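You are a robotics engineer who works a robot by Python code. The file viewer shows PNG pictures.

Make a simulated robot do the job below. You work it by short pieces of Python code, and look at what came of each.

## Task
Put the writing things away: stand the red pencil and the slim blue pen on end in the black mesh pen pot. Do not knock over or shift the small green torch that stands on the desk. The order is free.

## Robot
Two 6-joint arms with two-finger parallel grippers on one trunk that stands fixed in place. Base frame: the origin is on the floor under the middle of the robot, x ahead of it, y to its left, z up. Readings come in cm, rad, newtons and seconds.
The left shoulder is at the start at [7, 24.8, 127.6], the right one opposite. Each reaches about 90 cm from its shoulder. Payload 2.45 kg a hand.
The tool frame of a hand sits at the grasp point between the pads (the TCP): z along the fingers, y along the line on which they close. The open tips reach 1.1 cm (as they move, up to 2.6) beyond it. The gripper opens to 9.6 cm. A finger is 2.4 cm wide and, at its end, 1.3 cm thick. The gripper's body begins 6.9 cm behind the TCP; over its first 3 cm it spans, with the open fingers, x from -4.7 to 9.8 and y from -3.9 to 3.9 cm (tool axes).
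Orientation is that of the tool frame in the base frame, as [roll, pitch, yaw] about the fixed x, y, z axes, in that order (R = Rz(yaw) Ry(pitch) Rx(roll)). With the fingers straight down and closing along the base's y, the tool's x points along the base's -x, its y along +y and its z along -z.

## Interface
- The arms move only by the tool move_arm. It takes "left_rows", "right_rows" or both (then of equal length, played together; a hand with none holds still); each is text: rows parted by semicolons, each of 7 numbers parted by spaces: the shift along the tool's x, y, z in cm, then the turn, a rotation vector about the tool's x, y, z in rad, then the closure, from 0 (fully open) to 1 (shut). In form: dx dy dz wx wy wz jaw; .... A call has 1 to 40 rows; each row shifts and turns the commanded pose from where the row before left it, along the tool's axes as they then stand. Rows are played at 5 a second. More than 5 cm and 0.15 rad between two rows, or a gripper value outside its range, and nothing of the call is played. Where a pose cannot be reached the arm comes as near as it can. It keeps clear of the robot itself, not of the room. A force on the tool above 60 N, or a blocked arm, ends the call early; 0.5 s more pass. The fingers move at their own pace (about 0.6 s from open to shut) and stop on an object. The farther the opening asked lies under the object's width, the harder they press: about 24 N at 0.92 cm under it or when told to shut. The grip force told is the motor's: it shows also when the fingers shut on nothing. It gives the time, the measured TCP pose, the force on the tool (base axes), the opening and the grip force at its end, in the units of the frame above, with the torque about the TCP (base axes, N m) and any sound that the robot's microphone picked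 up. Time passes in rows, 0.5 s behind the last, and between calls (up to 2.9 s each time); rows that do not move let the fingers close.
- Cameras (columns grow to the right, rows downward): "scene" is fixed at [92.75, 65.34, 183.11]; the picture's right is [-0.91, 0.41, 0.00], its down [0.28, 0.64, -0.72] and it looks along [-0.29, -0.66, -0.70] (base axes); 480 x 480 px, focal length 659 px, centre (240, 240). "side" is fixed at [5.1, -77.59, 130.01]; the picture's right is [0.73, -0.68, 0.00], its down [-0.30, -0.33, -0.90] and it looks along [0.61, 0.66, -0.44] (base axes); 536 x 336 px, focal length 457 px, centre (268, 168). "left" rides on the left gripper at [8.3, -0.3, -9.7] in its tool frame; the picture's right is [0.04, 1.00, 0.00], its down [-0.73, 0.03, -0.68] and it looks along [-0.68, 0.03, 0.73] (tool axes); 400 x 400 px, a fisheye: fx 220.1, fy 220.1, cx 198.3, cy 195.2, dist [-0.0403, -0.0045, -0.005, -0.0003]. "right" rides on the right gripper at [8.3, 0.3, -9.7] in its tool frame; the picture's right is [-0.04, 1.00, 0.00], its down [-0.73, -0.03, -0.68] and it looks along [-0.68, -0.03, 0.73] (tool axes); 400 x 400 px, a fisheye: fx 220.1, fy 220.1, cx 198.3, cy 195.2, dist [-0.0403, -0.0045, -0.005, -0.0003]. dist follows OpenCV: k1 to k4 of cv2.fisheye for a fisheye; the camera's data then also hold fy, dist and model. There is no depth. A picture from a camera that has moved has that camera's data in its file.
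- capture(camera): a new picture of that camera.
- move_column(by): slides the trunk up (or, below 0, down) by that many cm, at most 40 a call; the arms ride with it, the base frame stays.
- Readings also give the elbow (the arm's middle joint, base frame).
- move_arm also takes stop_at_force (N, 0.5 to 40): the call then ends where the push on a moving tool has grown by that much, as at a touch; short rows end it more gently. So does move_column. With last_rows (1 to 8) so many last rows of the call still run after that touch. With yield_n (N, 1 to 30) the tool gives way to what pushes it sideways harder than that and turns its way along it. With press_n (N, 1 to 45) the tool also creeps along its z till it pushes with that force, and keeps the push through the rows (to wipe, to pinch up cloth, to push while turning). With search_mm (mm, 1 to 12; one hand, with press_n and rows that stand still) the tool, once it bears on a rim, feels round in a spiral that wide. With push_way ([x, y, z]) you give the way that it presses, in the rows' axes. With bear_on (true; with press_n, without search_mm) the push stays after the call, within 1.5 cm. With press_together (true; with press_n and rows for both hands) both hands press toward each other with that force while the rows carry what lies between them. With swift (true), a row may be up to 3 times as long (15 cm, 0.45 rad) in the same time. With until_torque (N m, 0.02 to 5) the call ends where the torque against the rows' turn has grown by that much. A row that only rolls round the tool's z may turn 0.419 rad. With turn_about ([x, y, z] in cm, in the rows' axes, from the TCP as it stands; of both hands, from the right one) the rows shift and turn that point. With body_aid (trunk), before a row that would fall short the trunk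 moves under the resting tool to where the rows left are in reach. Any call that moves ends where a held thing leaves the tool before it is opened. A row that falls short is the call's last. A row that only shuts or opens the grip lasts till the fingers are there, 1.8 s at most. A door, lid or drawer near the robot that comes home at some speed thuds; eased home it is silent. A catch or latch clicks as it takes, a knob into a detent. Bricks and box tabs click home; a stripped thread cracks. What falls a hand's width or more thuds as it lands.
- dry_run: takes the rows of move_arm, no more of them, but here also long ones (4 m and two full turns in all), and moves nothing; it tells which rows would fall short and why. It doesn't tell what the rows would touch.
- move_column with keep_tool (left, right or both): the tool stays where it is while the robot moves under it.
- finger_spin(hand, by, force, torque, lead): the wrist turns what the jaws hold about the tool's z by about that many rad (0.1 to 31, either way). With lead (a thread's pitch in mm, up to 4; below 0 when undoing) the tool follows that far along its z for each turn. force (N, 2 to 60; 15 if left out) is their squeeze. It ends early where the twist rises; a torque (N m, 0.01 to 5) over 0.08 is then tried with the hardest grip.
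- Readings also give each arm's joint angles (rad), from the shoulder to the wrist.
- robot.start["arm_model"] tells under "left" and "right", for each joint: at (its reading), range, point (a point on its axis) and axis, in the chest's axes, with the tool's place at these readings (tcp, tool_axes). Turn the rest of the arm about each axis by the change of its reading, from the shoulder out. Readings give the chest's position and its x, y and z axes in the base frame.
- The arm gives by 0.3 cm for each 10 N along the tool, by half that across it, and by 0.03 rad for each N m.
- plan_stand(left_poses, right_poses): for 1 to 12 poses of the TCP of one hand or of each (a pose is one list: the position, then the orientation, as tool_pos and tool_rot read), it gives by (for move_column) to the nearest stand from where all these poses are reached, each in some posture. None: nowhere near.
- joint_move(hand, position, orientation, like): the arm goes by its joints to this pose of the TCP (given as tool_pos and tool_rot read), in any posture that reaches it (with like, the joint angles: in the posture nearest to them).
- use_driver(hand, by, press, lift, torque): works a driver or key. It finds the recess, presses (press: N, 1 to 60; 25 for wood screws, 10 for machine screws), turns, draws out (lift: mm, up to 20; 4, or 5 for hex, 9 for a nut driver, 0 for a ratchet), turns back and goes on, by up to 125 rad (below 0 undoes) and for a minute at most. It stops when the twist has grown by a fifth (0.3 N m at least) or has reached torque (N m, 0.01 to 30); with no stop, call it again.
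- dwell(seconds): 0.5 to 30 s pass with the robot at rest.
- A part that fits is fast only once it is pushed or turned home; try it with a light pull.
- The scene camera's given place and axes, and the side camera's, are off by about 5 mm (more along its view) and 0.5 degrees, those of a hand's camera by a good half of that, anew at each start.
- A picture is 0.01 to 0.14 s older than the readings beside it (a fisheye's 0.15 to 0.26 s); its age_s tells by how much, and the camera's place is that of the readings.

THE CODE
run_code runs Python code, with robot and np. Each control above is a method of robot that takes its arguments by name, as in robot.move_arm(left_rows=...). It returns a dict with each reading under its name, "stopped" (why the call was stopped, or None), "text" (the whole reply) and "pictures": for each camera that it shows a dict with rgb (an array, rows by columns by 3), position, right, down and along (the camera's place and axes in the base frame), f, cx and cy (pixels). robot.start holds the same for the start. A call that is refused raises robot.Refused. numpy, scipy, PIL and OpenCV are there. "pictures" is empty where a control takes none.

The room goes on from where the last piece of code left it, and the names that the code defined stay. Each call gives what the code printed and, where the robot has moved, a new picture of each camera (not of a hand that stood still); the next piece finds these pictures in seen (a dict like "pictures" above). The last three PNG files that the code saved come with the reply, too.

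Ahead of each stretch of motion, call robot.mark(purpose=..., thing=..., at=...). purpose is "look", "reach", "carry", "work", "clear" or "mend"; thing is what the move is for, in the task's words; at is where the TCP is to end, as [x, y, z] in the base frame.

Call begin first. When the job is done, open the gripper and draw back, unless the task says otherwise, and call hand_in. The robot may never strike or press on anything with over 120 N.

Request:
begin()

```text
The code runs in /workdir/runs/start0.
time: 0.0
left_tool_pos: [68.05, 24.7, 106.53]
left_tool_rot: [3.139, -0.001, 3.14]
left_contact_force: [0.1, 0.2, 1.0]
left_wrist_torque: [-0.04, -0.03, 0.0]
left_gripper_width: 9.61
left_gripper_force: 0.0
left_joint angles: [2.103, 0.002, 0.0, 1.187, 0.0, -0.915, -0.002]
left_elbow: [40.95, 24.99, 143.83]
right_tool_pos: [40.94, -50.17, 110.34]
right_tool_rot: [3.141, -0.003, 3.141]
right_contact_force: [0.5, 0.9, 0.6]
right_wrist_torque: [0.01, 0.01, -0.02]
right_gripper_width: 9.6
right_gripper_force: 0.1
right_joint angles: [2.978, 1.223, 0.0, 2.026, -1.33, -1.272, 0.449]
right_elbow: [11.88, -60.01, 139.79]
trunk travel left (down, up): [-76.0, 8.0]
chest position: [0.4, -0.29, 127.62]
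chest axes: [[1.0, -0.0002, -0.0037], [0.0002, 1.0, 0.0015], [0.0037, -0.0016, 1.0]]
at 0 s; pictures: scene, right, left, side
```

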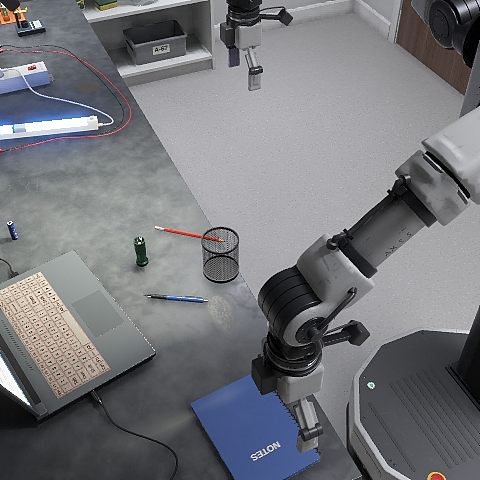

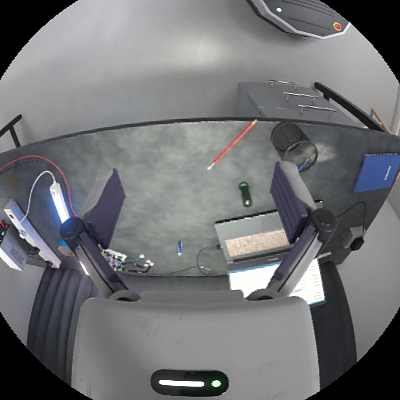

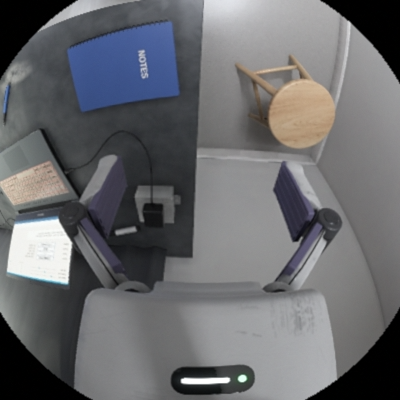

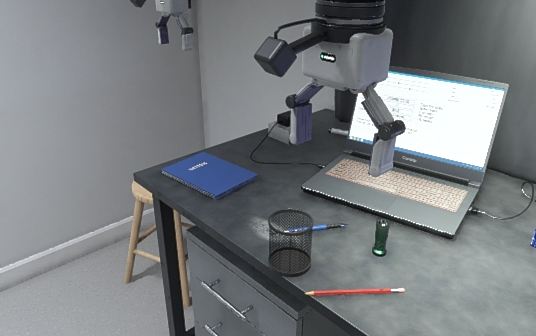

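```python
from PIL import Image
import cv2, os
S=robot.start
print(S.keys())
P=S['pictures']
for k,v in P.items():
    print(k,{a:(b if a!='rgb' else b.shape) for a,b in v.items()})
print(S['arm_model'])
def crop(p,box,s,name):
    im=Image.fromarray(p['rgb']).crop(box)
    im=im.resize((im.width*s,im.height*s),Image.BICUBIC); im.save(name)
crop(P['scene'],(120,200,270,330),7,'a.png')
crop(P['side'],(250,190,430,320),6,'b.png')
crop(P['right'],(190,100,340,230),7,'c.png')
```

```text
dict_keys(['stopped', 'text', 'time', 'left_tool_pos', 'left_tool_rot', 'left_contact_force', 'left_wrist_torque', 'left_gripper_width', 'left_gripper_force', 'left_joint angles', 'left_elbow', 'right_tool_pos', 'right_tool_rot', 'right_contact_force', 'right_wrist_torque', 'right_gripper_width', 'right_gripper_force', 'right_joint angles', 'right_elbow', 'trunk travel left (down, up)', 'chest position', 'chest axes', 'pictures', 'arm_model'])
scene {'position': array([ 92.75,  65.34, 183.11]), 'right': array([-0.9128,  0.4084,  0.    ]), 'down': array([ 0.2843,  0.6353, -0.718 ]), 'along': array([-0.2933, -0.6554, -0.696 ]), 'f': 659.4, 'cx': 240.0, 'cy': 240.0, 'age_s': 0.046, 'rgb': (480, 480, 3)}
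right {'position': array([ 32.46, -49.82, 120.09]), 'right': array([0.0407, 0.9992, 0.0017]), 'down': array([ 0.7353, -0.031 ,  0.677 ]), 'along': array([ 0.6766, -0.0264, -0.7359]), 'f': 220.1, 'cx': 198.3, 'cy': 195.2, 'fy': 220.1, 'dist': array([-0.0403, -0.0045, -0.005 , -0.0003]), 'model': 'fisheye', 'age_s': 0.195, 'rgb': (400, 400, 3)}
left {'position': array([ 59.64,  24.44, 116.36]), 'right': array([-3.860e-02,  9.992e-01,  1.000e-04]), 'down': array([0.7344, 0.0283, 0.6781]), 'along': array([ 0.6776,  0.0263, -0.735 ]), 'f': 220.1, 'cx': 198.3, 'cy': 195.2, 'fy': 220.1, 'dist': array([-0.0403, -0.0045, -0.005 , -0.0003]), 'model': 'fisheye', 'age_s': 0.227, 'rgb': (400, 400, 3)}
side {'position': array([  5.1 , -77.59, 130.01]), 'right': array([ 0.7339, -0.6792,  0.    ]), 'down': array([-0.3012, -0.3255, -0.8963]), 'along': array([ 0.6088,  0.6578, -0.4435]), 'f': 457.3, 'cx': 268.0, 'cy': 168.0, 'age_s': 0.024, 'rgb': (336, 536, 3)}
{'left': {'at': [2.1033, 0.00157, 0.0, 1.18647, -0.00035, -0.91385, -0.00122], 'range': [[-1.15192, 2.96706], [-0.40143, 2.56563], [0.0, 0.0], [0.03491, 2.51327], [-2.86234, 2.86234], [-2.00713, 2.00713], [-3.00197, 3.00197]], 'point': [[6.53, 17.79, 0.02], [6.53, 25.02, 0.01], [16.22, 25.05, 5.77], [40.42, 25.11, 16.55], [50.22, 25.11, 12.98], [67.06, 25.1, 0.17], [67.1, 25.09, -5.33]], 'axis': [[0.0, -1.0, 0.0015], [-0.5109, 0.0013, 0.8596], [0.0, 0.0, 0.0], [-0.0014, 1.0, -0.0024], [-0.7959, 0.0003, 0.6054], [0.0012, -1.0, 0.0021], [-0.0066, 0.0021, 1.0]], 'slides': [False, False, False, False, False, False, False], 'tcp': [67.2, 25.06, -20.49], 'tool_axes': [[-1.0, 0.0001, -0.0066], [0.0001, 1.0, -0.0021], [0.0066, -0.0021, -1.0]]}, 'right': {'at': [2.97718, 1.22348, 0.0, 2.02598, -1.32977, -1.27235, 0.44803], 'range': [[-1.15192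, 2.96706], [-0.40143, 2.56563], [0.0, 0.0], [0.03491, 2.51327], [-2.86234, 2.86234], [-2.00713, 2.00713], [-3.00197, 3.00197]], 'point': [[6.53, -17.39, 0.08], [6.53, -24.63, 0.09], [7.14, -35.22, 3.89], [11.64, -59.94, 12.27], [21.72, -58.44, 10.09], [39.98, -49.7, 3.9], [40.0, -49.72, -1.6]], 'axis': [[0.0, -1.0, 0.0015], [0.9871, -0.0003, -0.16], [0.0, 0.0, 0.0], [0.1505, 0.3419, 0.9276], [0.8626, 0.413, -0.2921], [0.4331, -0.9013, 0.0046], [0.0038, -0.0033, -1.0]], 'slides': [False, False, False, False, False, False, False], 'tcp': [40.06, -49.77, -16.76], 'tool_axes': [[-1.0, 0.0, -0.0038], [0.0, 1.0, -0.0033], [0.0038, -0.0033, -1.0]]}}
at 0 s; pictures: a.png, b.png, c.png
```

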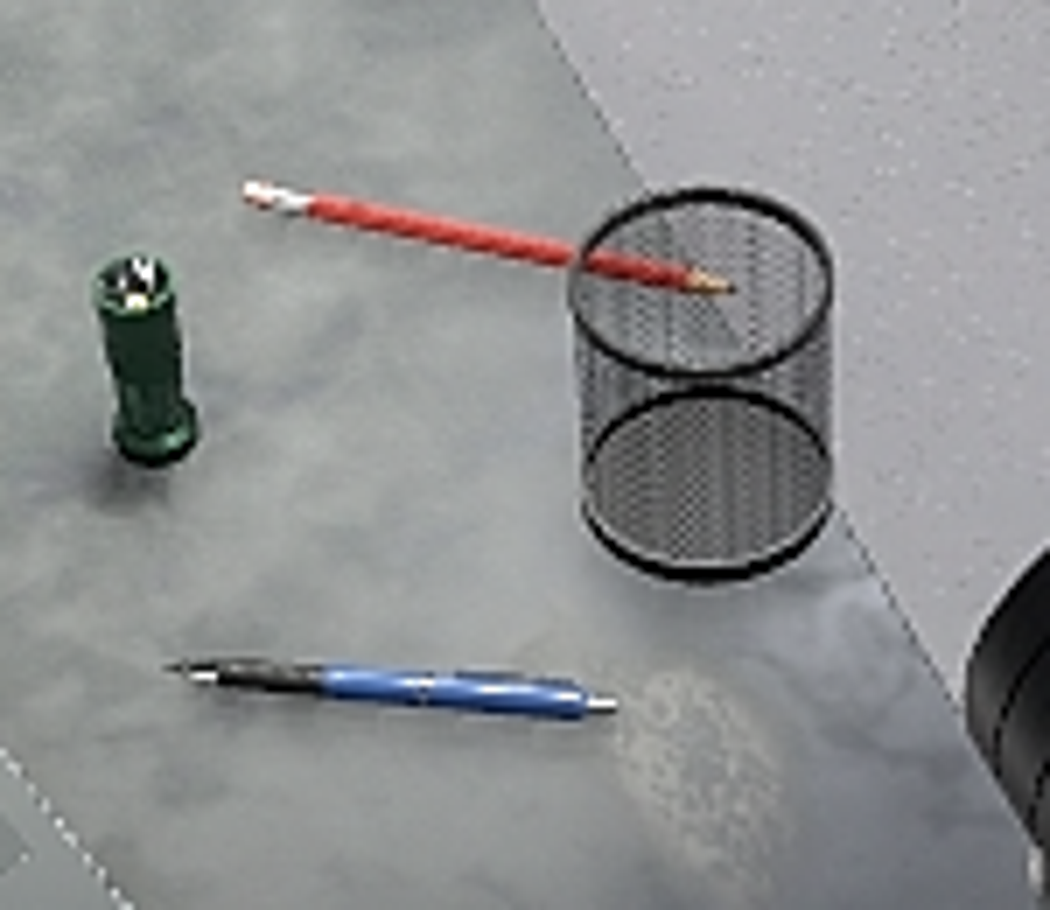

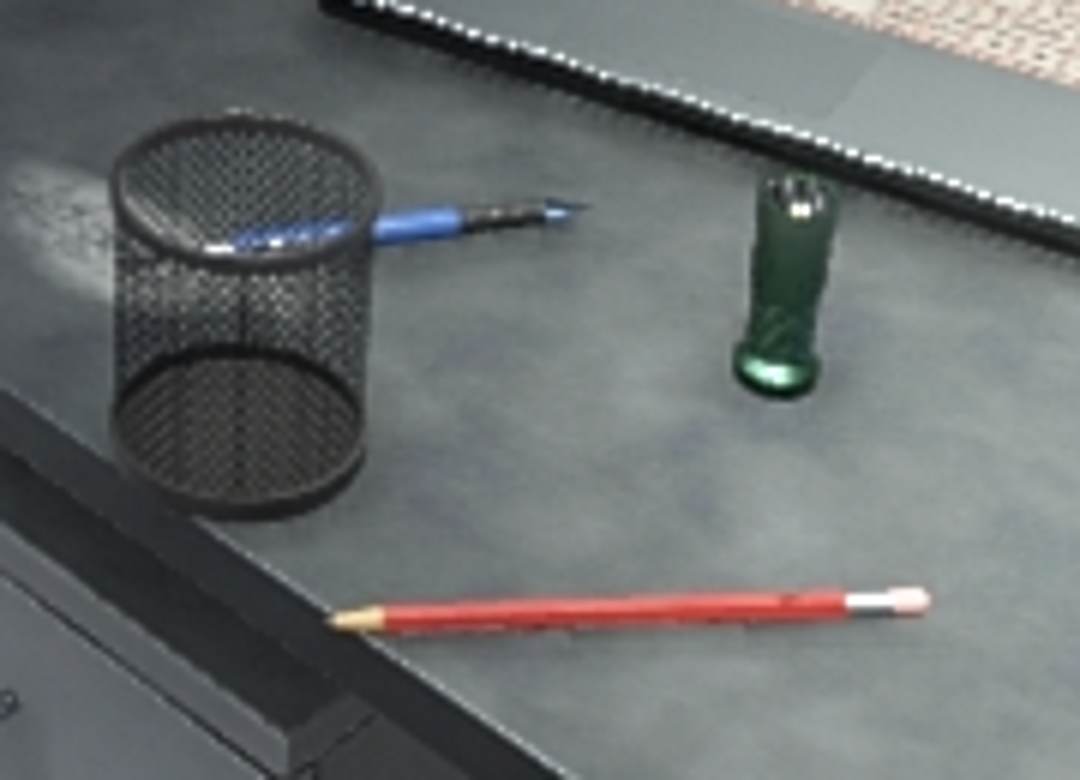

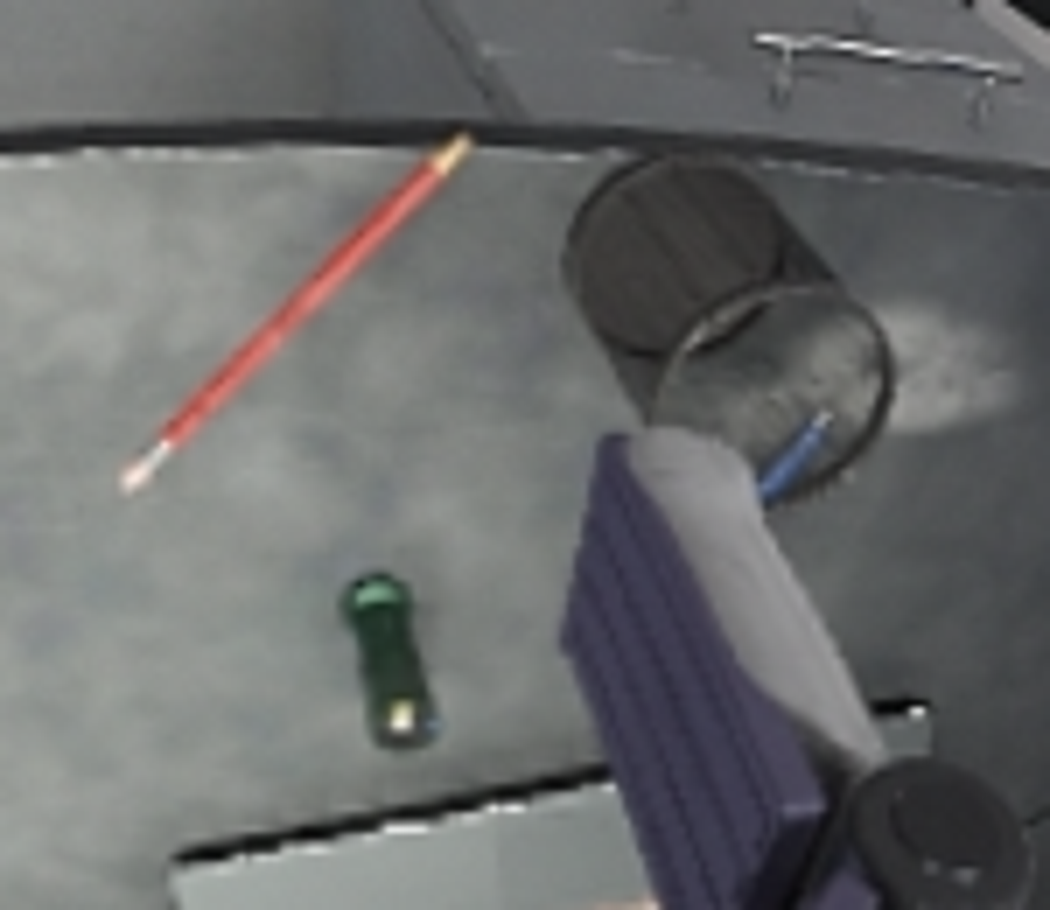

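```python
from scipy.spatial.transform import Rotation as Rot
from scipy.optimize import least_squares
np.set_printoptions(precision=3,suppress=True,linewidth=150)
def ray(p,u,v):
    if p.get('model')=='fisheye':
        K=np.array([[p['f'],0,p['cx']],[0,p['fy'],p['cy']],[0,0,1.]])
        x,y=cv2.fisheye.undistortPoints(np.array([[[u,v]]],float),K,np.array(p['dist']))[0,0]
    else:
        x,y=(u-p['cx'])/p['f'],(v-p['cy'])/p['f']
    d=x*p['right']+y*p['down']+p['along']
    return np.array(p['position']),d/np.linalg.norm(d)
def proj(p,X):
    d=np.atleast_2d(X)-p['position']
    x,y,z=d@p['right'],d@p['down'],d@p['along']
    if p.get('model')=='fisheye':
        r=np.hypot(x,y);t=np.arctan2(r,z);k=p['dist']
        td=t*(1+k[0]*t**2+k[1]*t**4+k[2]*t**6+k[3]*t**8)
        return np.c_[p['cx']+p['f']*td*x/r,p['cy']+p['fy']*td*y/r]
    return np.c_[p['cx']+p['f']*x/z,p['cy']+p['f']*y/z]
def tri(rs):
    A=np.zeros((3,3));b=np.zeros(3)
    for o,d in rs:
        M=np.eye(3)-np.outer(d,d);A+=M;b+=M@o
    X=np.linalg.solve(A,b)
    return X,[round(float(np.linalg.norm(np.cross(X-o,d))),2) for o,d in rs]
def onz(r,z):
    o,d=r;return o+d*(z-o[2])/d[2]
def A(x,y):return ray(P['scene'],120+x/7-.5,200+y/7-.5)
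def B(x,y):return ray(P['side'],250+x/6-.5,190+y/6-.5)
def C(x,y):return ray(P['right'],190+x/7-.5,100+y/7-.5)
pts={'pencil tip':[A(737,289),B(325,623),C(472,133)],
'pencil eraser':[A(244,191),B(930,600),C(123,490)],
'pencil ferrule/red':[A(310,206),B(846,603),C(168,441)],
'pencil red/wood':[A(693,279),B(384,618),C(437,168)],
'pen tip':[A(163,668),B(592,206)],
'pen click':[A(619,706),B(203,249),C(826,414)],
'pen blue/black':[A(324,680),B(463,220)],
'pot top':[A(702,283),B(245,190),C(772,395)],
'pot bot':[A(708,485),B(240,432),C(675,255)],
'torch top':[A(135,283),B(797,193),C(403,720)],
'torch bot':[A(156,432),B(777,370),C(377,600)],
}
for k,r in pts.items(): print(k,*tri(r))
```

```text
pencil tip [ 50.896 -37.259  75.7  ] [0.2, 0.25, 0.33]
pencil eraser [ 64.421 -48.523  75.84 ] [0.28, 0.2, 0.38]
pencil ferrule/red [ 62.551 -46.935  75.751] [0.23, 0.24, 0.35]
pencil red/wood [ 52.133 -38.312  75.78 ] [0.29, 0.27, 0.35]
pen tip [ 73.627 -28.728  75.881] [0.06, 0.06]
pen click [ 61.412 -21.79   75.817] [0.18, 0.43, 0.51]
pen blue/black [ 69.355 -26.248  75.97 ] [0.15, 0.15]
pot top [ 55.208 -29.443  84.601] [0.17, 0.36, 0.37]
pot bot [ 55.249 -29.457  75.6  ] [0.21, 0.34, 0.38]
torch top [ 70.482 -38.924  82.249] [0.13, 0.4, 0.4]
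torch bot [ 70.544 -38.92   75.508] [0.11, 0.28, 0.29]
at 0 s; pictures: none, as the robot has not moved
```

```python
M=S['arm_model']['right']
chest=np.array(S['chest position']); CA=np.array(S['chest axes']).T
def fk(q,chest=chest):
    R=np.eye(3);t=np.zeros(3);pts=[]
    for i in range(7):
        p=np.array(M['point'][i]);a=np.array(M['axis'][i])
        pts.append(chest+CA@(R@p+t))
        if np.linalg.norm(a)<.5: continue
        Ri=Rot.from_rotvec(a/np.linalg.norm(a)*(q[i]-M['at'][i])).as_matrix()
        t=t+R@(p-Ri@p);R=R@Ri
    return chest+CA@(R@np.array(M['tcp'])+t),CA@R@np.array(M['tool_axes']).T,np.array(pts)
q0=np.array(S['right_joint angles']);print(fk(q0))
lo=np.array([r[0] for r in M['range']])-1e-3;hi=np.array([r[1] for r in M['range']])+1e-3
def ik(p,R,q):
    def f(q):
        a,b,_=fk(q);return np.r_[a-p,20*Rot.from_matrix(b@R.T).as_rotvec()]
    r=least_squares(f,np.clip(q,lo+1e-4,hi-1e-4),bounds=(lo,hi));return r.x,np.linalg.norm(r.fun)
def unit(v):v=np.array(v,float);return v/np.linalg.norm(v)
def Rgrasp(e):
    x=-unit([e[0],e[1],0]);z=np.array([0,0,-1.]);return np.c_[x,np.cross(z,x),z]
def Rplace(az,pitch):
    az,pitch=np.radians([az,pitch]);h=np.array([np.cos(az),np.sin(az),0]);Z=np.array([0,0,1.])
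    z=np.cos(pitch)*h-np.sin(pitch)*Z;x=np.sin(pitch)*h+np.cos(pitch)*Z
    return np.c_[x,np.cross(z,x),z]
epen=unit([73.63-61.41,-28.73+21.79,0]);epc=unit([64.42-50.9,-48.52+37.26,0])
qa,e=ik(np.array([63.8,-23.1,78]),Rgrasp(epen),q0);print('pen',qa,e,fk(qa)[2][3])
qb,e=ik(np.array([54.8,-40.5,78]),Rgrasp(epc),q0);print('pencil',qb,e,fk(qb)[2][3])
for az in (30,45,60,75,90,105,120,135,150):
    for pt in (0,15):
        q,e=ik(np.array([55.2,-29.4,88]),Rplace(az,pt),qa);print(az,pt,q,round(e,2),fk(q)[2][3],fk(q)[2][5])
crop(P['side'],(240,0,420,190),5,'a.png')
crop(P['scene'],(200,0,310,100),8,'b.png')
crop(P['scene'],(230,230,400,470),4,'c.png')
```

```text
(array([ 40.412, -50.047, 110.676]), array([[-1.   ,  0.001,  0.001],
       [ 0.001,  1.   , -0.002],
       [-0.001, -0.002, -1.   ]]), array([[  6.927, -17.681, 127.65 ],
       [  6.925, -24.921, 127.649],
       [  7.545, -35.516, 131.436],
       [ 12.066, -60.246, 139.778],
       [ 22.14 , -58.744, 137.57 ],
       [ 40.383, -49.999, 131.337],
       [ 40.39 , -50.013, 125.837]]))
pen [ 1.533 -0.031  0.     0.96  -0.002 -0.573  0.55 ] 9.789548834166886e-06 [ 44.334 -23.746 123.129]
pencil [ 1.647  0.33   0.     1.325 -0.079 -0.318  0.441] 1.0005300705650721e-05 [ 42.605 -37.088 127.255]
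30 0 [ 1.412  0.388  0.     1.618  2.219 -1.737 -0.118] 0.0 [ 40.773 -39.137 119.077] [ 37.308 -39.731  88.001]
30 15 [ 1.568  0.435  0.     1.775  2.216 -1.432 -0.17 ] 0.0 [ 40.977 -40.777 124.442] [ 37.918 -39.379  93.348]
45 0 [ 1.409  0.449  0.     1.464  1.91  -1.65  -0.013] 0.0 [ 39.824 -41.248 119.144] [ 40.592 -44.01   88.001]
45 15 [ 1.572  0.499  0.     1.629  1.871 -1.325 -0.056] 0.0 [ 39.912 -42.915 124.595] [ 41.09  -43.512  93.349]
60 0 [ 1.381  0.464  0.     1.261  1.649 -1.645  0.146] 0.0 [ 39.336 -41.74  118.277] [ 44.871 -47.293  88.002]
60 15 [ 1.552  0.51   0.     1.443  1.556 -1.318  0.115] 0.0 [ 39.65  -43.265 123.932] [ 45.223 -46.683  93.349]
75 0 [ 1.317  0.443  0.     0.999  1.446 -1.728  0.323] 0.0 [ 38.999 -41.037 116.126] [ 49.854 -49.357  88.002]
75 15 [ 1.502  0.482  0.     1.218  1.297 -1.412  0.281] 0.0 [ 39.911 -42.359 122.256] [ 50.037 -48.677  93.349]
90 0 [ 1.187  0.399  0.001  0.619  1.331 -1.893  0.528] 0.0 [ 37.851 -39.53  111.795] [ 55.202 -50.06   88.003]
90 15 [ 1.417  0.432  0.     0.944  1.105 -1.58   0.414] 0.0 [ 40.157 -40.671 119.354] [ 55.202 -49.356  93.35 ]
105 0 [ 1.104  0.364  0.     0.344  1.232 -2.008  0.651] 1.76 [ 36.889 -38.289 109.084] [ 58.812 -49.066  89.558]
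105 15 [ 1.268  0.37  -0.001  0.552  0.992 -1.82   0.543] 0.0 [ 39.43  -38.519 114.242] [ 60.367 -48.676  93.35 ]
120 0 [ 1.195  0.334  0.     0.426  0.991 -2.008  0.548] 4.61 [ 38.793 -37.258 111.729] [ 61.132 -46.965  92.114]
120 15 [ 1.175  0.32   0.001  0.274  0.884 -1.984  0.583] 1.59 [ 38.626 -36.755 111.03 ] [ 63.496 -46.439  94.729]
135 0 [ 1.264  0.29   0.     0.475  0.748 -2.008  0.432] 7.09 [ 40.308 -35.664 113.815] [ 63.412 -43.965  94.442]
135 15 [ 1.23   0.272  0.     0.311  0.665 -2.008  0.448] 3.68 [ 40.003 -35.007 112.639] [ 65.563 -43.198  96.589]
150 0 [ 1.316  0.227  0.     0.505  0.488 -2.008  0.289] 9.02 [ 41.569 -33.382 115.425] [ 65.543 -39.836  96.409]
150 15 [ 1.283  0.21   0.     0.359  0.427 -2.008  0.286] 5.32 [ 41.277 -32.768 114.249] [ 67.345 -39.066  98.161]
at 0 s; pictures: a.png, b.png, c.png
```

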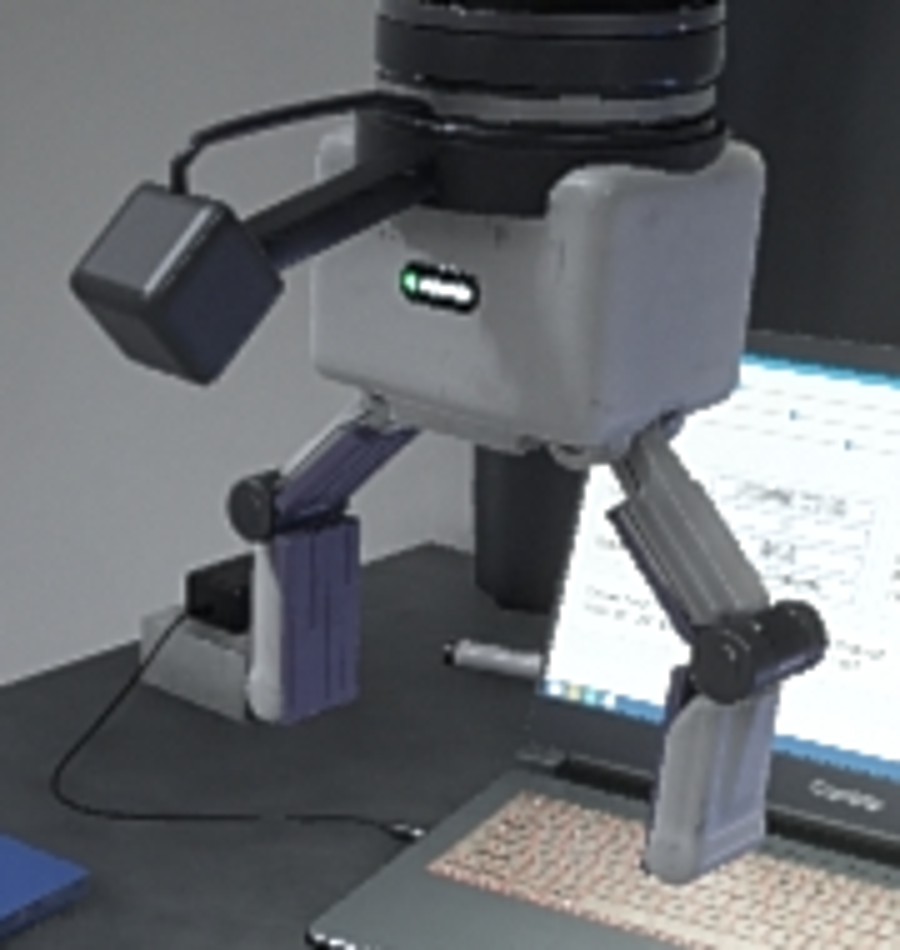

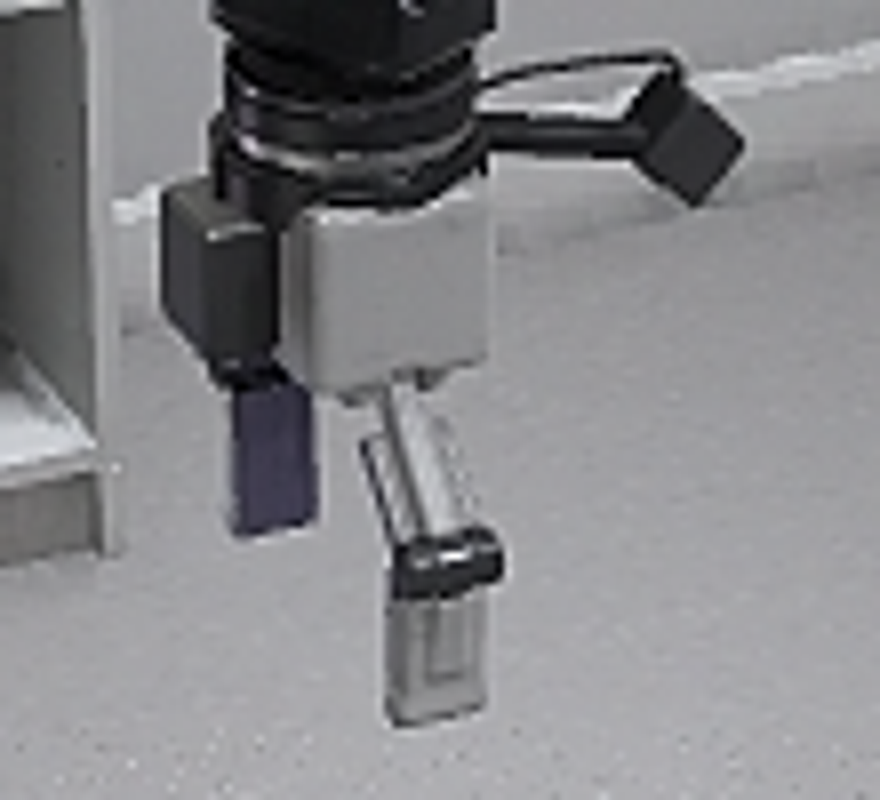

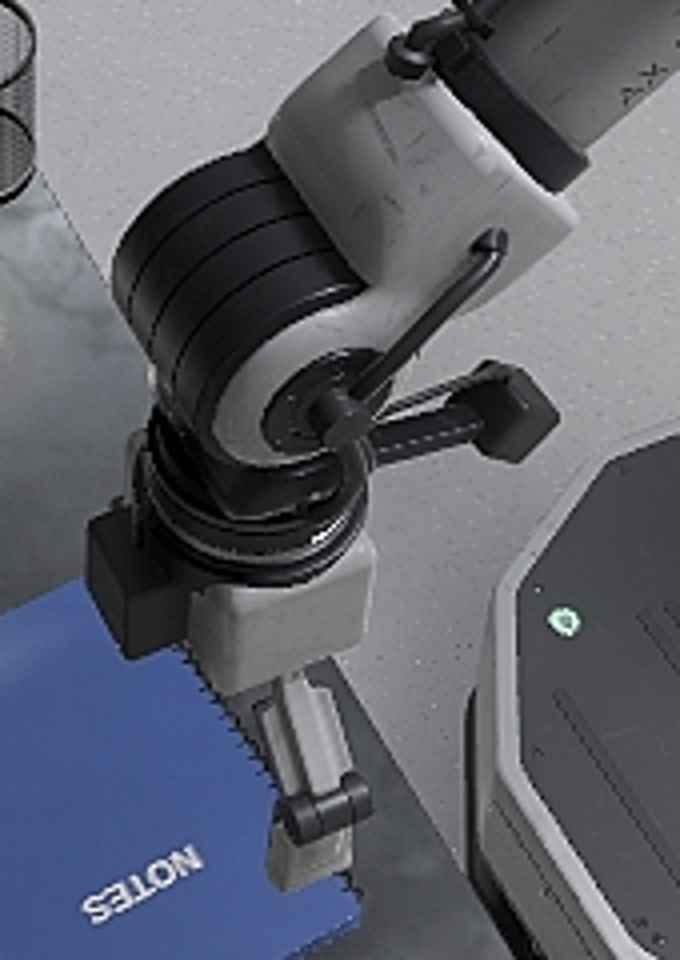

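```python
from math import comb
last=S
def pose(r=None):
    r=r or last
    return np.array(r['right_tool_pos'],float),Rot.from_euler('xyz',r['right_tool_rot']).as_matrix()
def bez(cp,s):
    n=len(cp)-1;return sum(comb(n,i)*s**i*(1-s)**(n-i)*np.array(c,float) for i,c in enumerate(cp))
def ss(t):t=np.clip(t,0,1);return t*t*(3-2*t)
def slerp(R0,R1,s):return R0@Rot.from_rotvec(s*Rot.from_matrix(R0.T@R1).as_rotvec()).as_matrix()
def path(cp,R0,R1,j0,j1,n,rw=(0,1),jw=(0,1)):
    return [(bez(cp,ss(t)),slerp(R0,R1,ss((t-rw[0])/(rw[1]-rw[0]))),j0+(j1-j0)*np.clip((t-jw[0])/(jw[1]-jw[0]),0,1)) for t in np.arange(1,n+1)/n]
def rows(L,p,R):
    out=[];mx=[0,0]
    for q,Q,j in L:
        d=R.T@(q-p);w=Rot.from_matrix(R.T@Q).as_rotvec();p,R=q,Q
        mx=[max(mx[0],np.linalg.norm(d)),max(mx[1],np.linalg.norm(w))]
        out.append(' '.join('%.4f'%v for v in np.r_[d,w,j]))
    print('rows',len(out),'max step',np.array(mx))
    return '; '.join(out)
def chk(L,q,every=2):
    for i,(p,R,j) in enumerate(L):
        q,e=ik(p,R,q)
        if i%every==0 or i==len(L)-1:print(i,p,q,round(e,2))
def show(r):
    for k in ('stopped','time','right_tool_pos','right_tool_rot','right_contact_force','right_wrist_torque','right_gripper_width','right_gripper_force','right_joint angles','chest position'):print(k,r.get(k))
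p,R=pose()
g=np.array([61.41,-21.79,0])+3.0*epen
pre=np.array([g[0],g[1],85.])
L=path([p,[g[0]-3,g[1]-3,108],[g[0],g[1],97],pre],R,Rgrasp(epen),0,0.62,18,jw=(0.3,0.8))
chk(L,q0)
rw=rows(L,p,R)
print(robot.dry_run(right_rows=rw)['text'])
```

```text
0 [ 41.473 -49.536 110.275] [ 2.886  1.12   0.     2.003 -1.261 -1.155  0.429] 0.0
2 [ 45.127 -45.196 109.681] [ 2.674  0.801  0.     1.973 -1.017 -0.855  0.42 ] 0.0
4 [ 50.573 -38.758 108.143] [ 2.477  0.461  0.     1.878 -0.623 -0.644  0.323] 0.0
6 [ 55.931 -32.477 105.337] [ 2.312  0.212  0.     1.724 -0.256 -0.594  0.231] 0.0
8 [ 60.009 -27.759 101.293] [ 2.158  0.069  0.     1.555 -0.067 -0.605  0.256] 0.0
10 [ 62.468 -24.967  96.469] [ 2.013  0.001  0.     1.407 -0.    -0.608  0.342] 0.0
12 [ 63.604 -23.712  91.632] [ 1.885 -0.025  0.     1.29   0.014 -0.596  0.431] 0.0
14 [ 63.964 -23.328  87.647] [ 1.785 -0.031  0.     1.203  0.012 -0.582  0.498] 0.0
16 [ 64.018 -23.272  85.321] [ 1.727 -0.031  0.     1.151  0.009 -0.575  0.535] 0.0
17 [ 64.019 -23.272  85.   ] [ 1.719 -0.031  0.     1.144  0.008 -0.574  0.54 ] 0.0
rows 18 max step [4.472 0.043]
every row is in reach
at 0 s; pictures: scene, side
```

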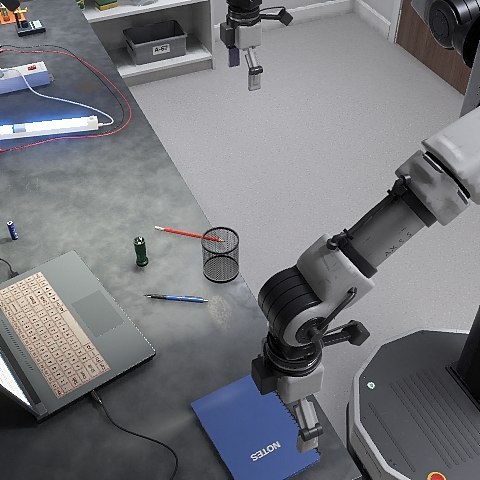

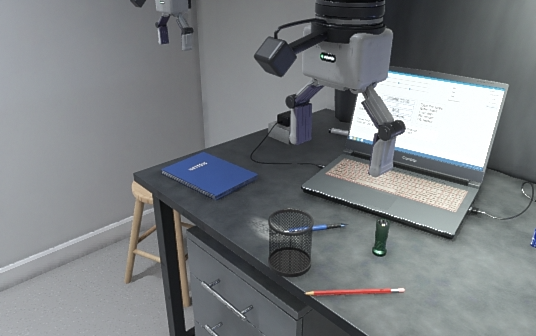

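```python
robot.mark(purpose="reach",thing="slim blue pen",at=[float(g[0]),float(g[1]),78.1])
last=robot.move_arm(right_rows=rw);show(last)
cmd=L[-1]
def cap(c):return robot.capture(camera=c)['pictures'][c]
P1={c:cap(c) for c in ('right','scene','side')}
crop(P1['right'],(50,50,350,300),4,'a.png')
crop(P1['side'],(250,120,430,320),5,'b.png')
crop(P1['scene'],(120,180,270,330),6,'c.png')
```

```text
stopped None
time 4.7
right_tool_pos [63.92, -23.28, 85.07]
right_tool_rot [-3.135, 0.003, 2.623]
right_contact_force [-0.3, -0.6, 0.2]
right_wrist_torque [-0.02, 0.02, -0.02]
right_gripper_width 3.61
right_gripper_force 0.1
right_joint angles [1.747, -0.033, 0.0, 1.203, -0.002, -0.538, 0.552]
chest position [0.53, 0.09, 127.52]
at 5 s; pictures: scene, right, side, a.png, b.png, c.png
```

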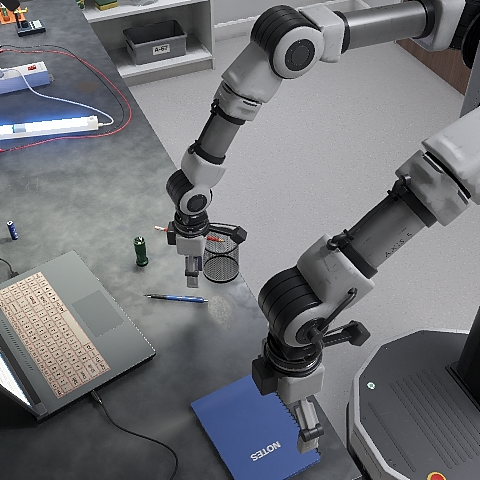

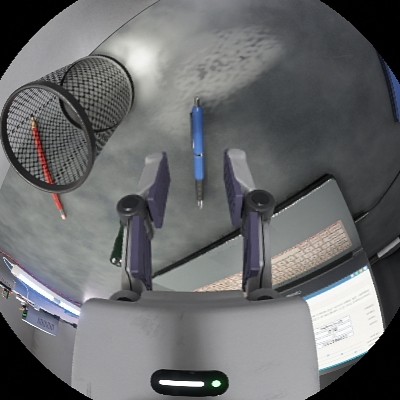

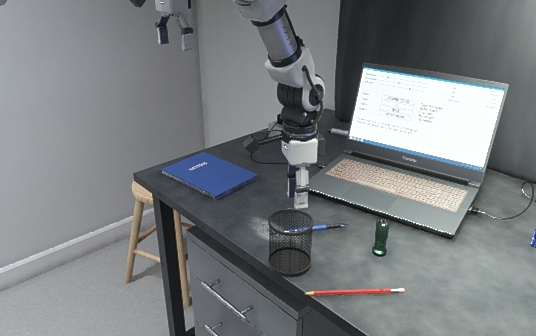

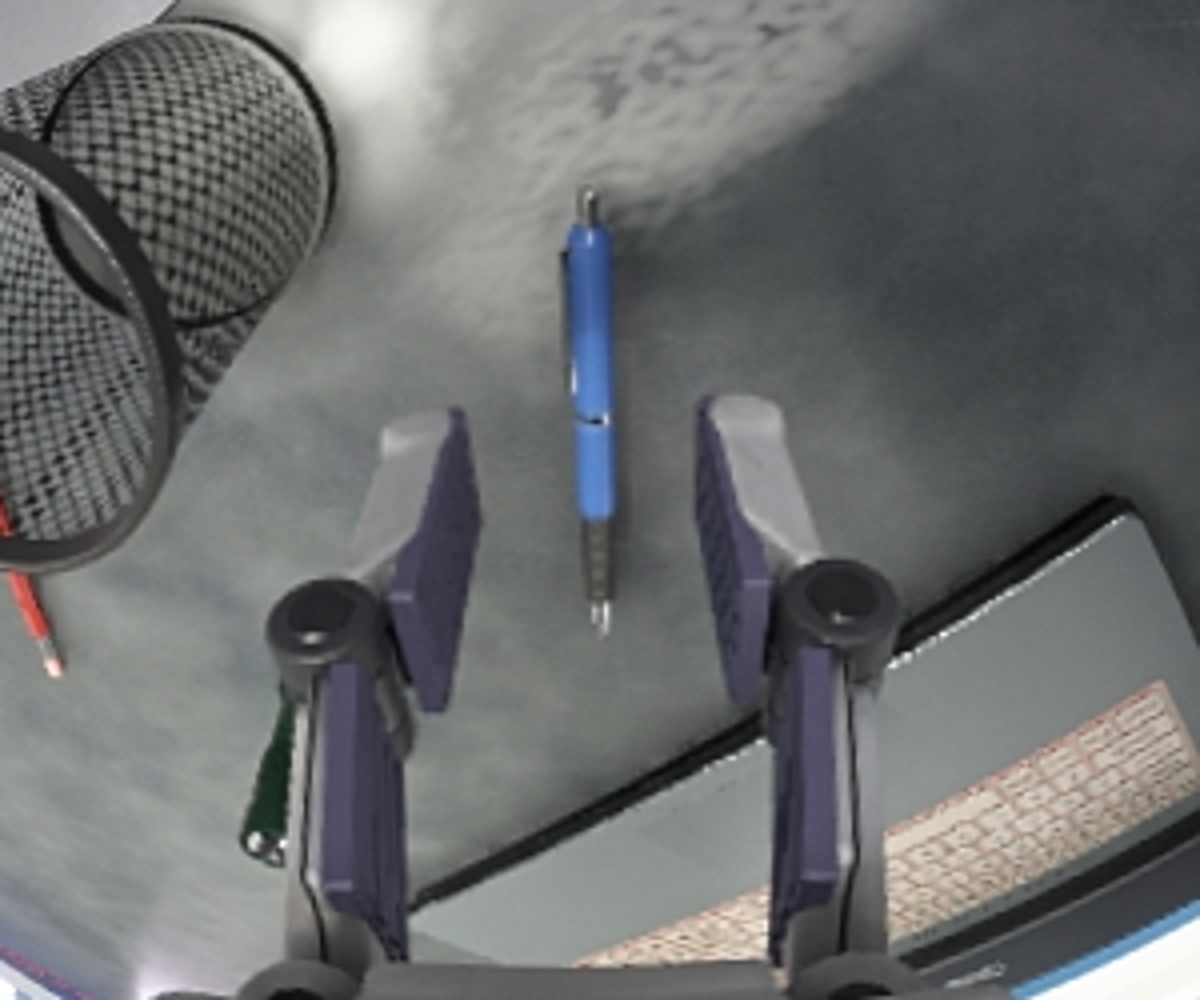

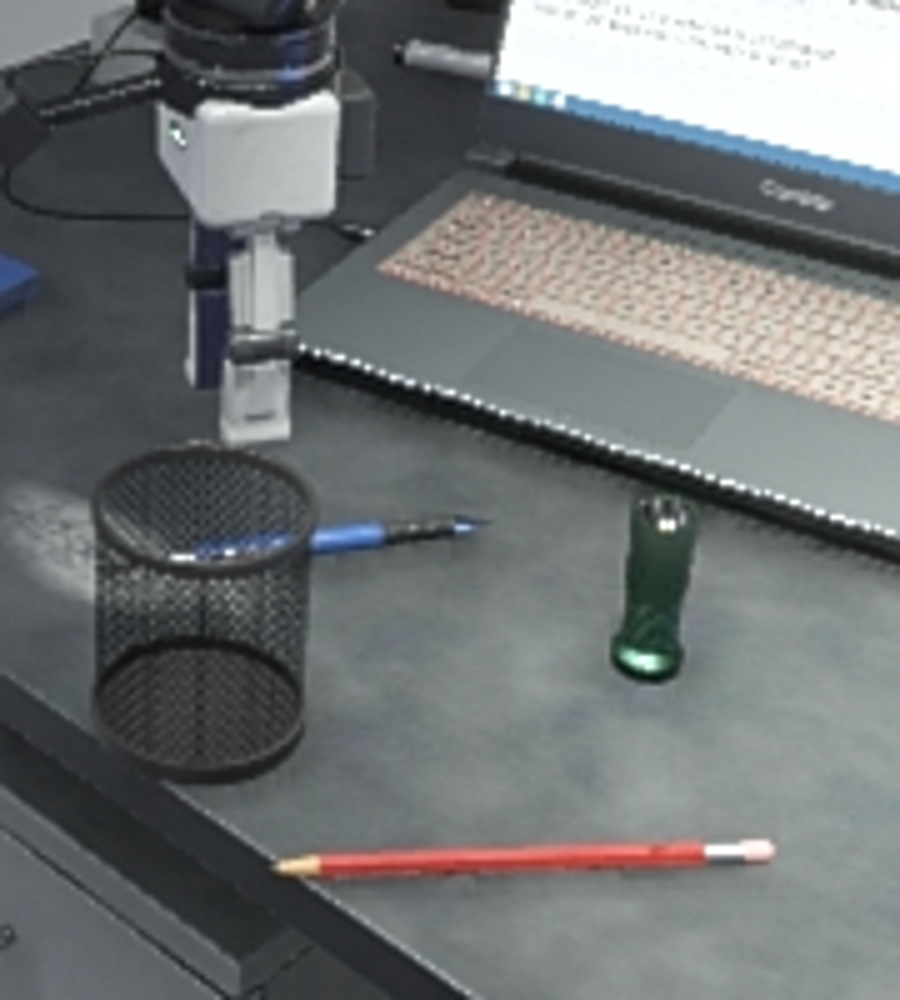

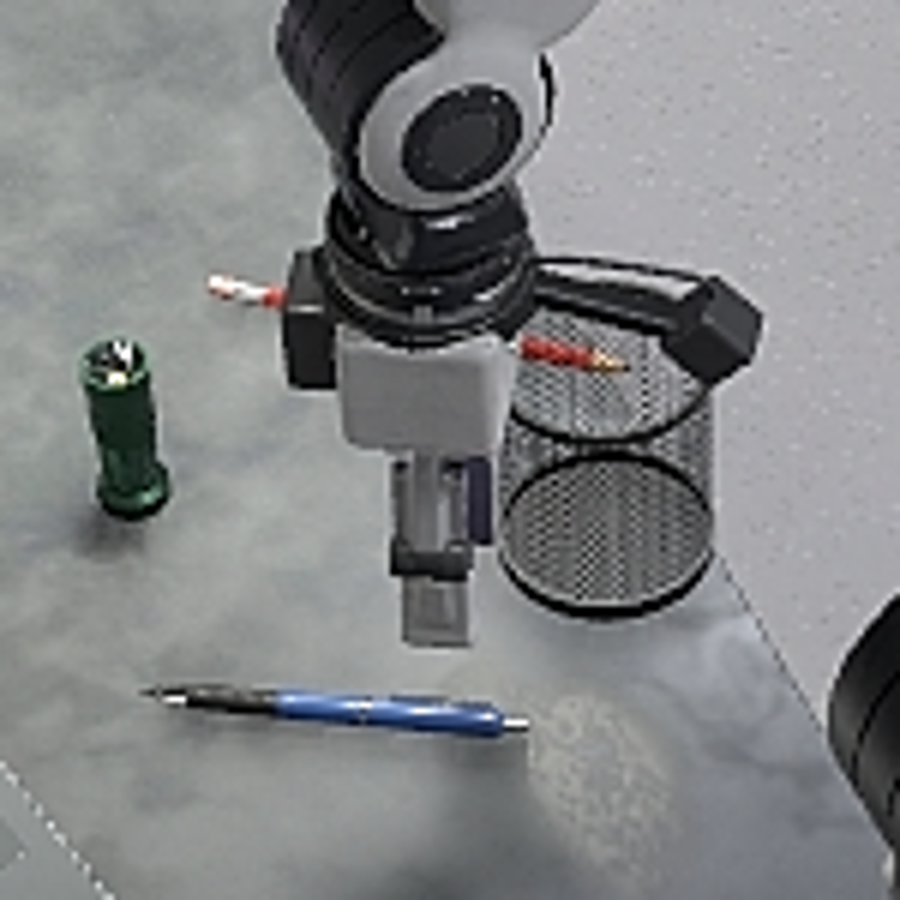

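```python
def px(o,s,x,y):return np.array([o[0]+x/s-.5,o[1]+y/s-.5])
a0=lambda x,y:('scene',px((120,200),7,x,y));b0=lambda x,y:('side',px((250,190),6,x,y));c0=lambda x,y:('r0',px((190,100),7,x,y))
d1=lambda x,y:('r1',px((50,50),4,x,y))
obs={'pencil tip':[a0(737,289),b0(325,623),c0(472,133)],
'pencil eraser':[a0(244,191),b0(930,600),c0(123,490),d1(56,675)],
'pencil f':[a0(310,206),b0(846,603),c0(168,441),d1(41,637)],
'pencil w':[a0(693,279),b0(384,618),c0(437,168)],
'pen tip':[a0(163,668),b0(592,206),d1(601,641)],
'pen click':[a0(619,706),b0(203,249),c0(826,414),d1(588,188)],
'pen top':[a0(587,702),d1(589,226)],
'pen ring':[a0(425,689),d1(594,416)],
'pen bb':[a0(324,680),b0(463,220),d1(597,516)],
'torch top':[a0(135,283),b0(797,193),c0(403,720),d1(266,846)]}
T={'r0':pose(S),'r1':pose(last)}
cams={'scene':P['scene'],'side':P['side'],'r0':P['right'],'r1':P1['right']}
for k,o in obs.items():print(k,*tri([ray(cams[c],*u) for c,u in o]))
p,R=pose()
for u in [(464,408),(482,520),(700,398),(696,513)]:
    o,d=ray(P1['right'],*px((50,50),4,*u));o=R.T@(o-p);d=R.T@d
    y=1.8*np.sign(u[0]-590);print(o+d*(y-o[1])/d[1])
def overlay(p,box,s,name,Xs):
    im=np.array(Image.fromarray(p['rgb']).crop(box).resize(((box[2]-box[0])*s,(box[3]-box[1])*s),Image.BICUBIC))
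    for u in proj(p,np.array(Xs)):
        cv2.circle(im,(int((u[0]+.5-box[0])*s),int((u[1]+.5-box[1])*s)),2,(0,255,0),-1)
    Image.fromarray(im).save(name)
def circ(c,r,z,n=36):
    t=np.arange(n)*2*np.pi/n;return np.c_[c[0]+r*np.cos(t),c[1]+r*np.sin(t),np.full(n,z)]
F=[p+R@np.array([x,y,2.55]) for x in(-1.2,1.2) for y in(-3.1,-1.8,1.8,3.1)]
X=np.r_[circ((55.2,-29.45),4,84.6),circ((55.2,-29.45),4,75.4),F]
overlay(P1['right'],(0,30,260,240),5,'a.png',X)
overlay(P1['side'],(260,170,350,285),9,'b.png',X)
overlay(P1['scene'],(170,220,250,310),11,'c.png',X)
```

```text
pencil tip [ 50.896 -37.259  75.7  ] [0.2, 0.25, 0.33]
pencil eraser [ 64.403 -48.543  75.92 ] [0.34, 0.18, 0.36, 0.13]
pencil f [ 62.592 -46.959  75.874] [0.34, 0.2, 0.33, 0.31]
pencil w [ 52.133 -38.312  75.78 ] [0.29, 0.27, 0.35]
pen tip [ 73.503 -28.98   75.964] [0.29, 0.12, 0.33]
pen click [ 61.367 -21.909  75.871] [0.29, 0.47, 0.43, 0.21]
pen top [ 62.176 -22.567  75.456] [0.15, 0.15]
pen ring [ 66.545 -25.107  75.582] [0.23, 0.23]
pen bb [ 69.242 -26.489  76.024] [0.32, 0.15, 0.29]
torch top [ 70.352 -39.013  82.357] [0.32, 0.39, 0.35, 0.21]
[ 2.509 -1.8    0.362]
[ 0.523 -1.8    0.432]
[0.112 1.8   4.391]
[-2.623  1.8    4.393]
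at 5 s; pictures: a.png, b.png, c.png
```

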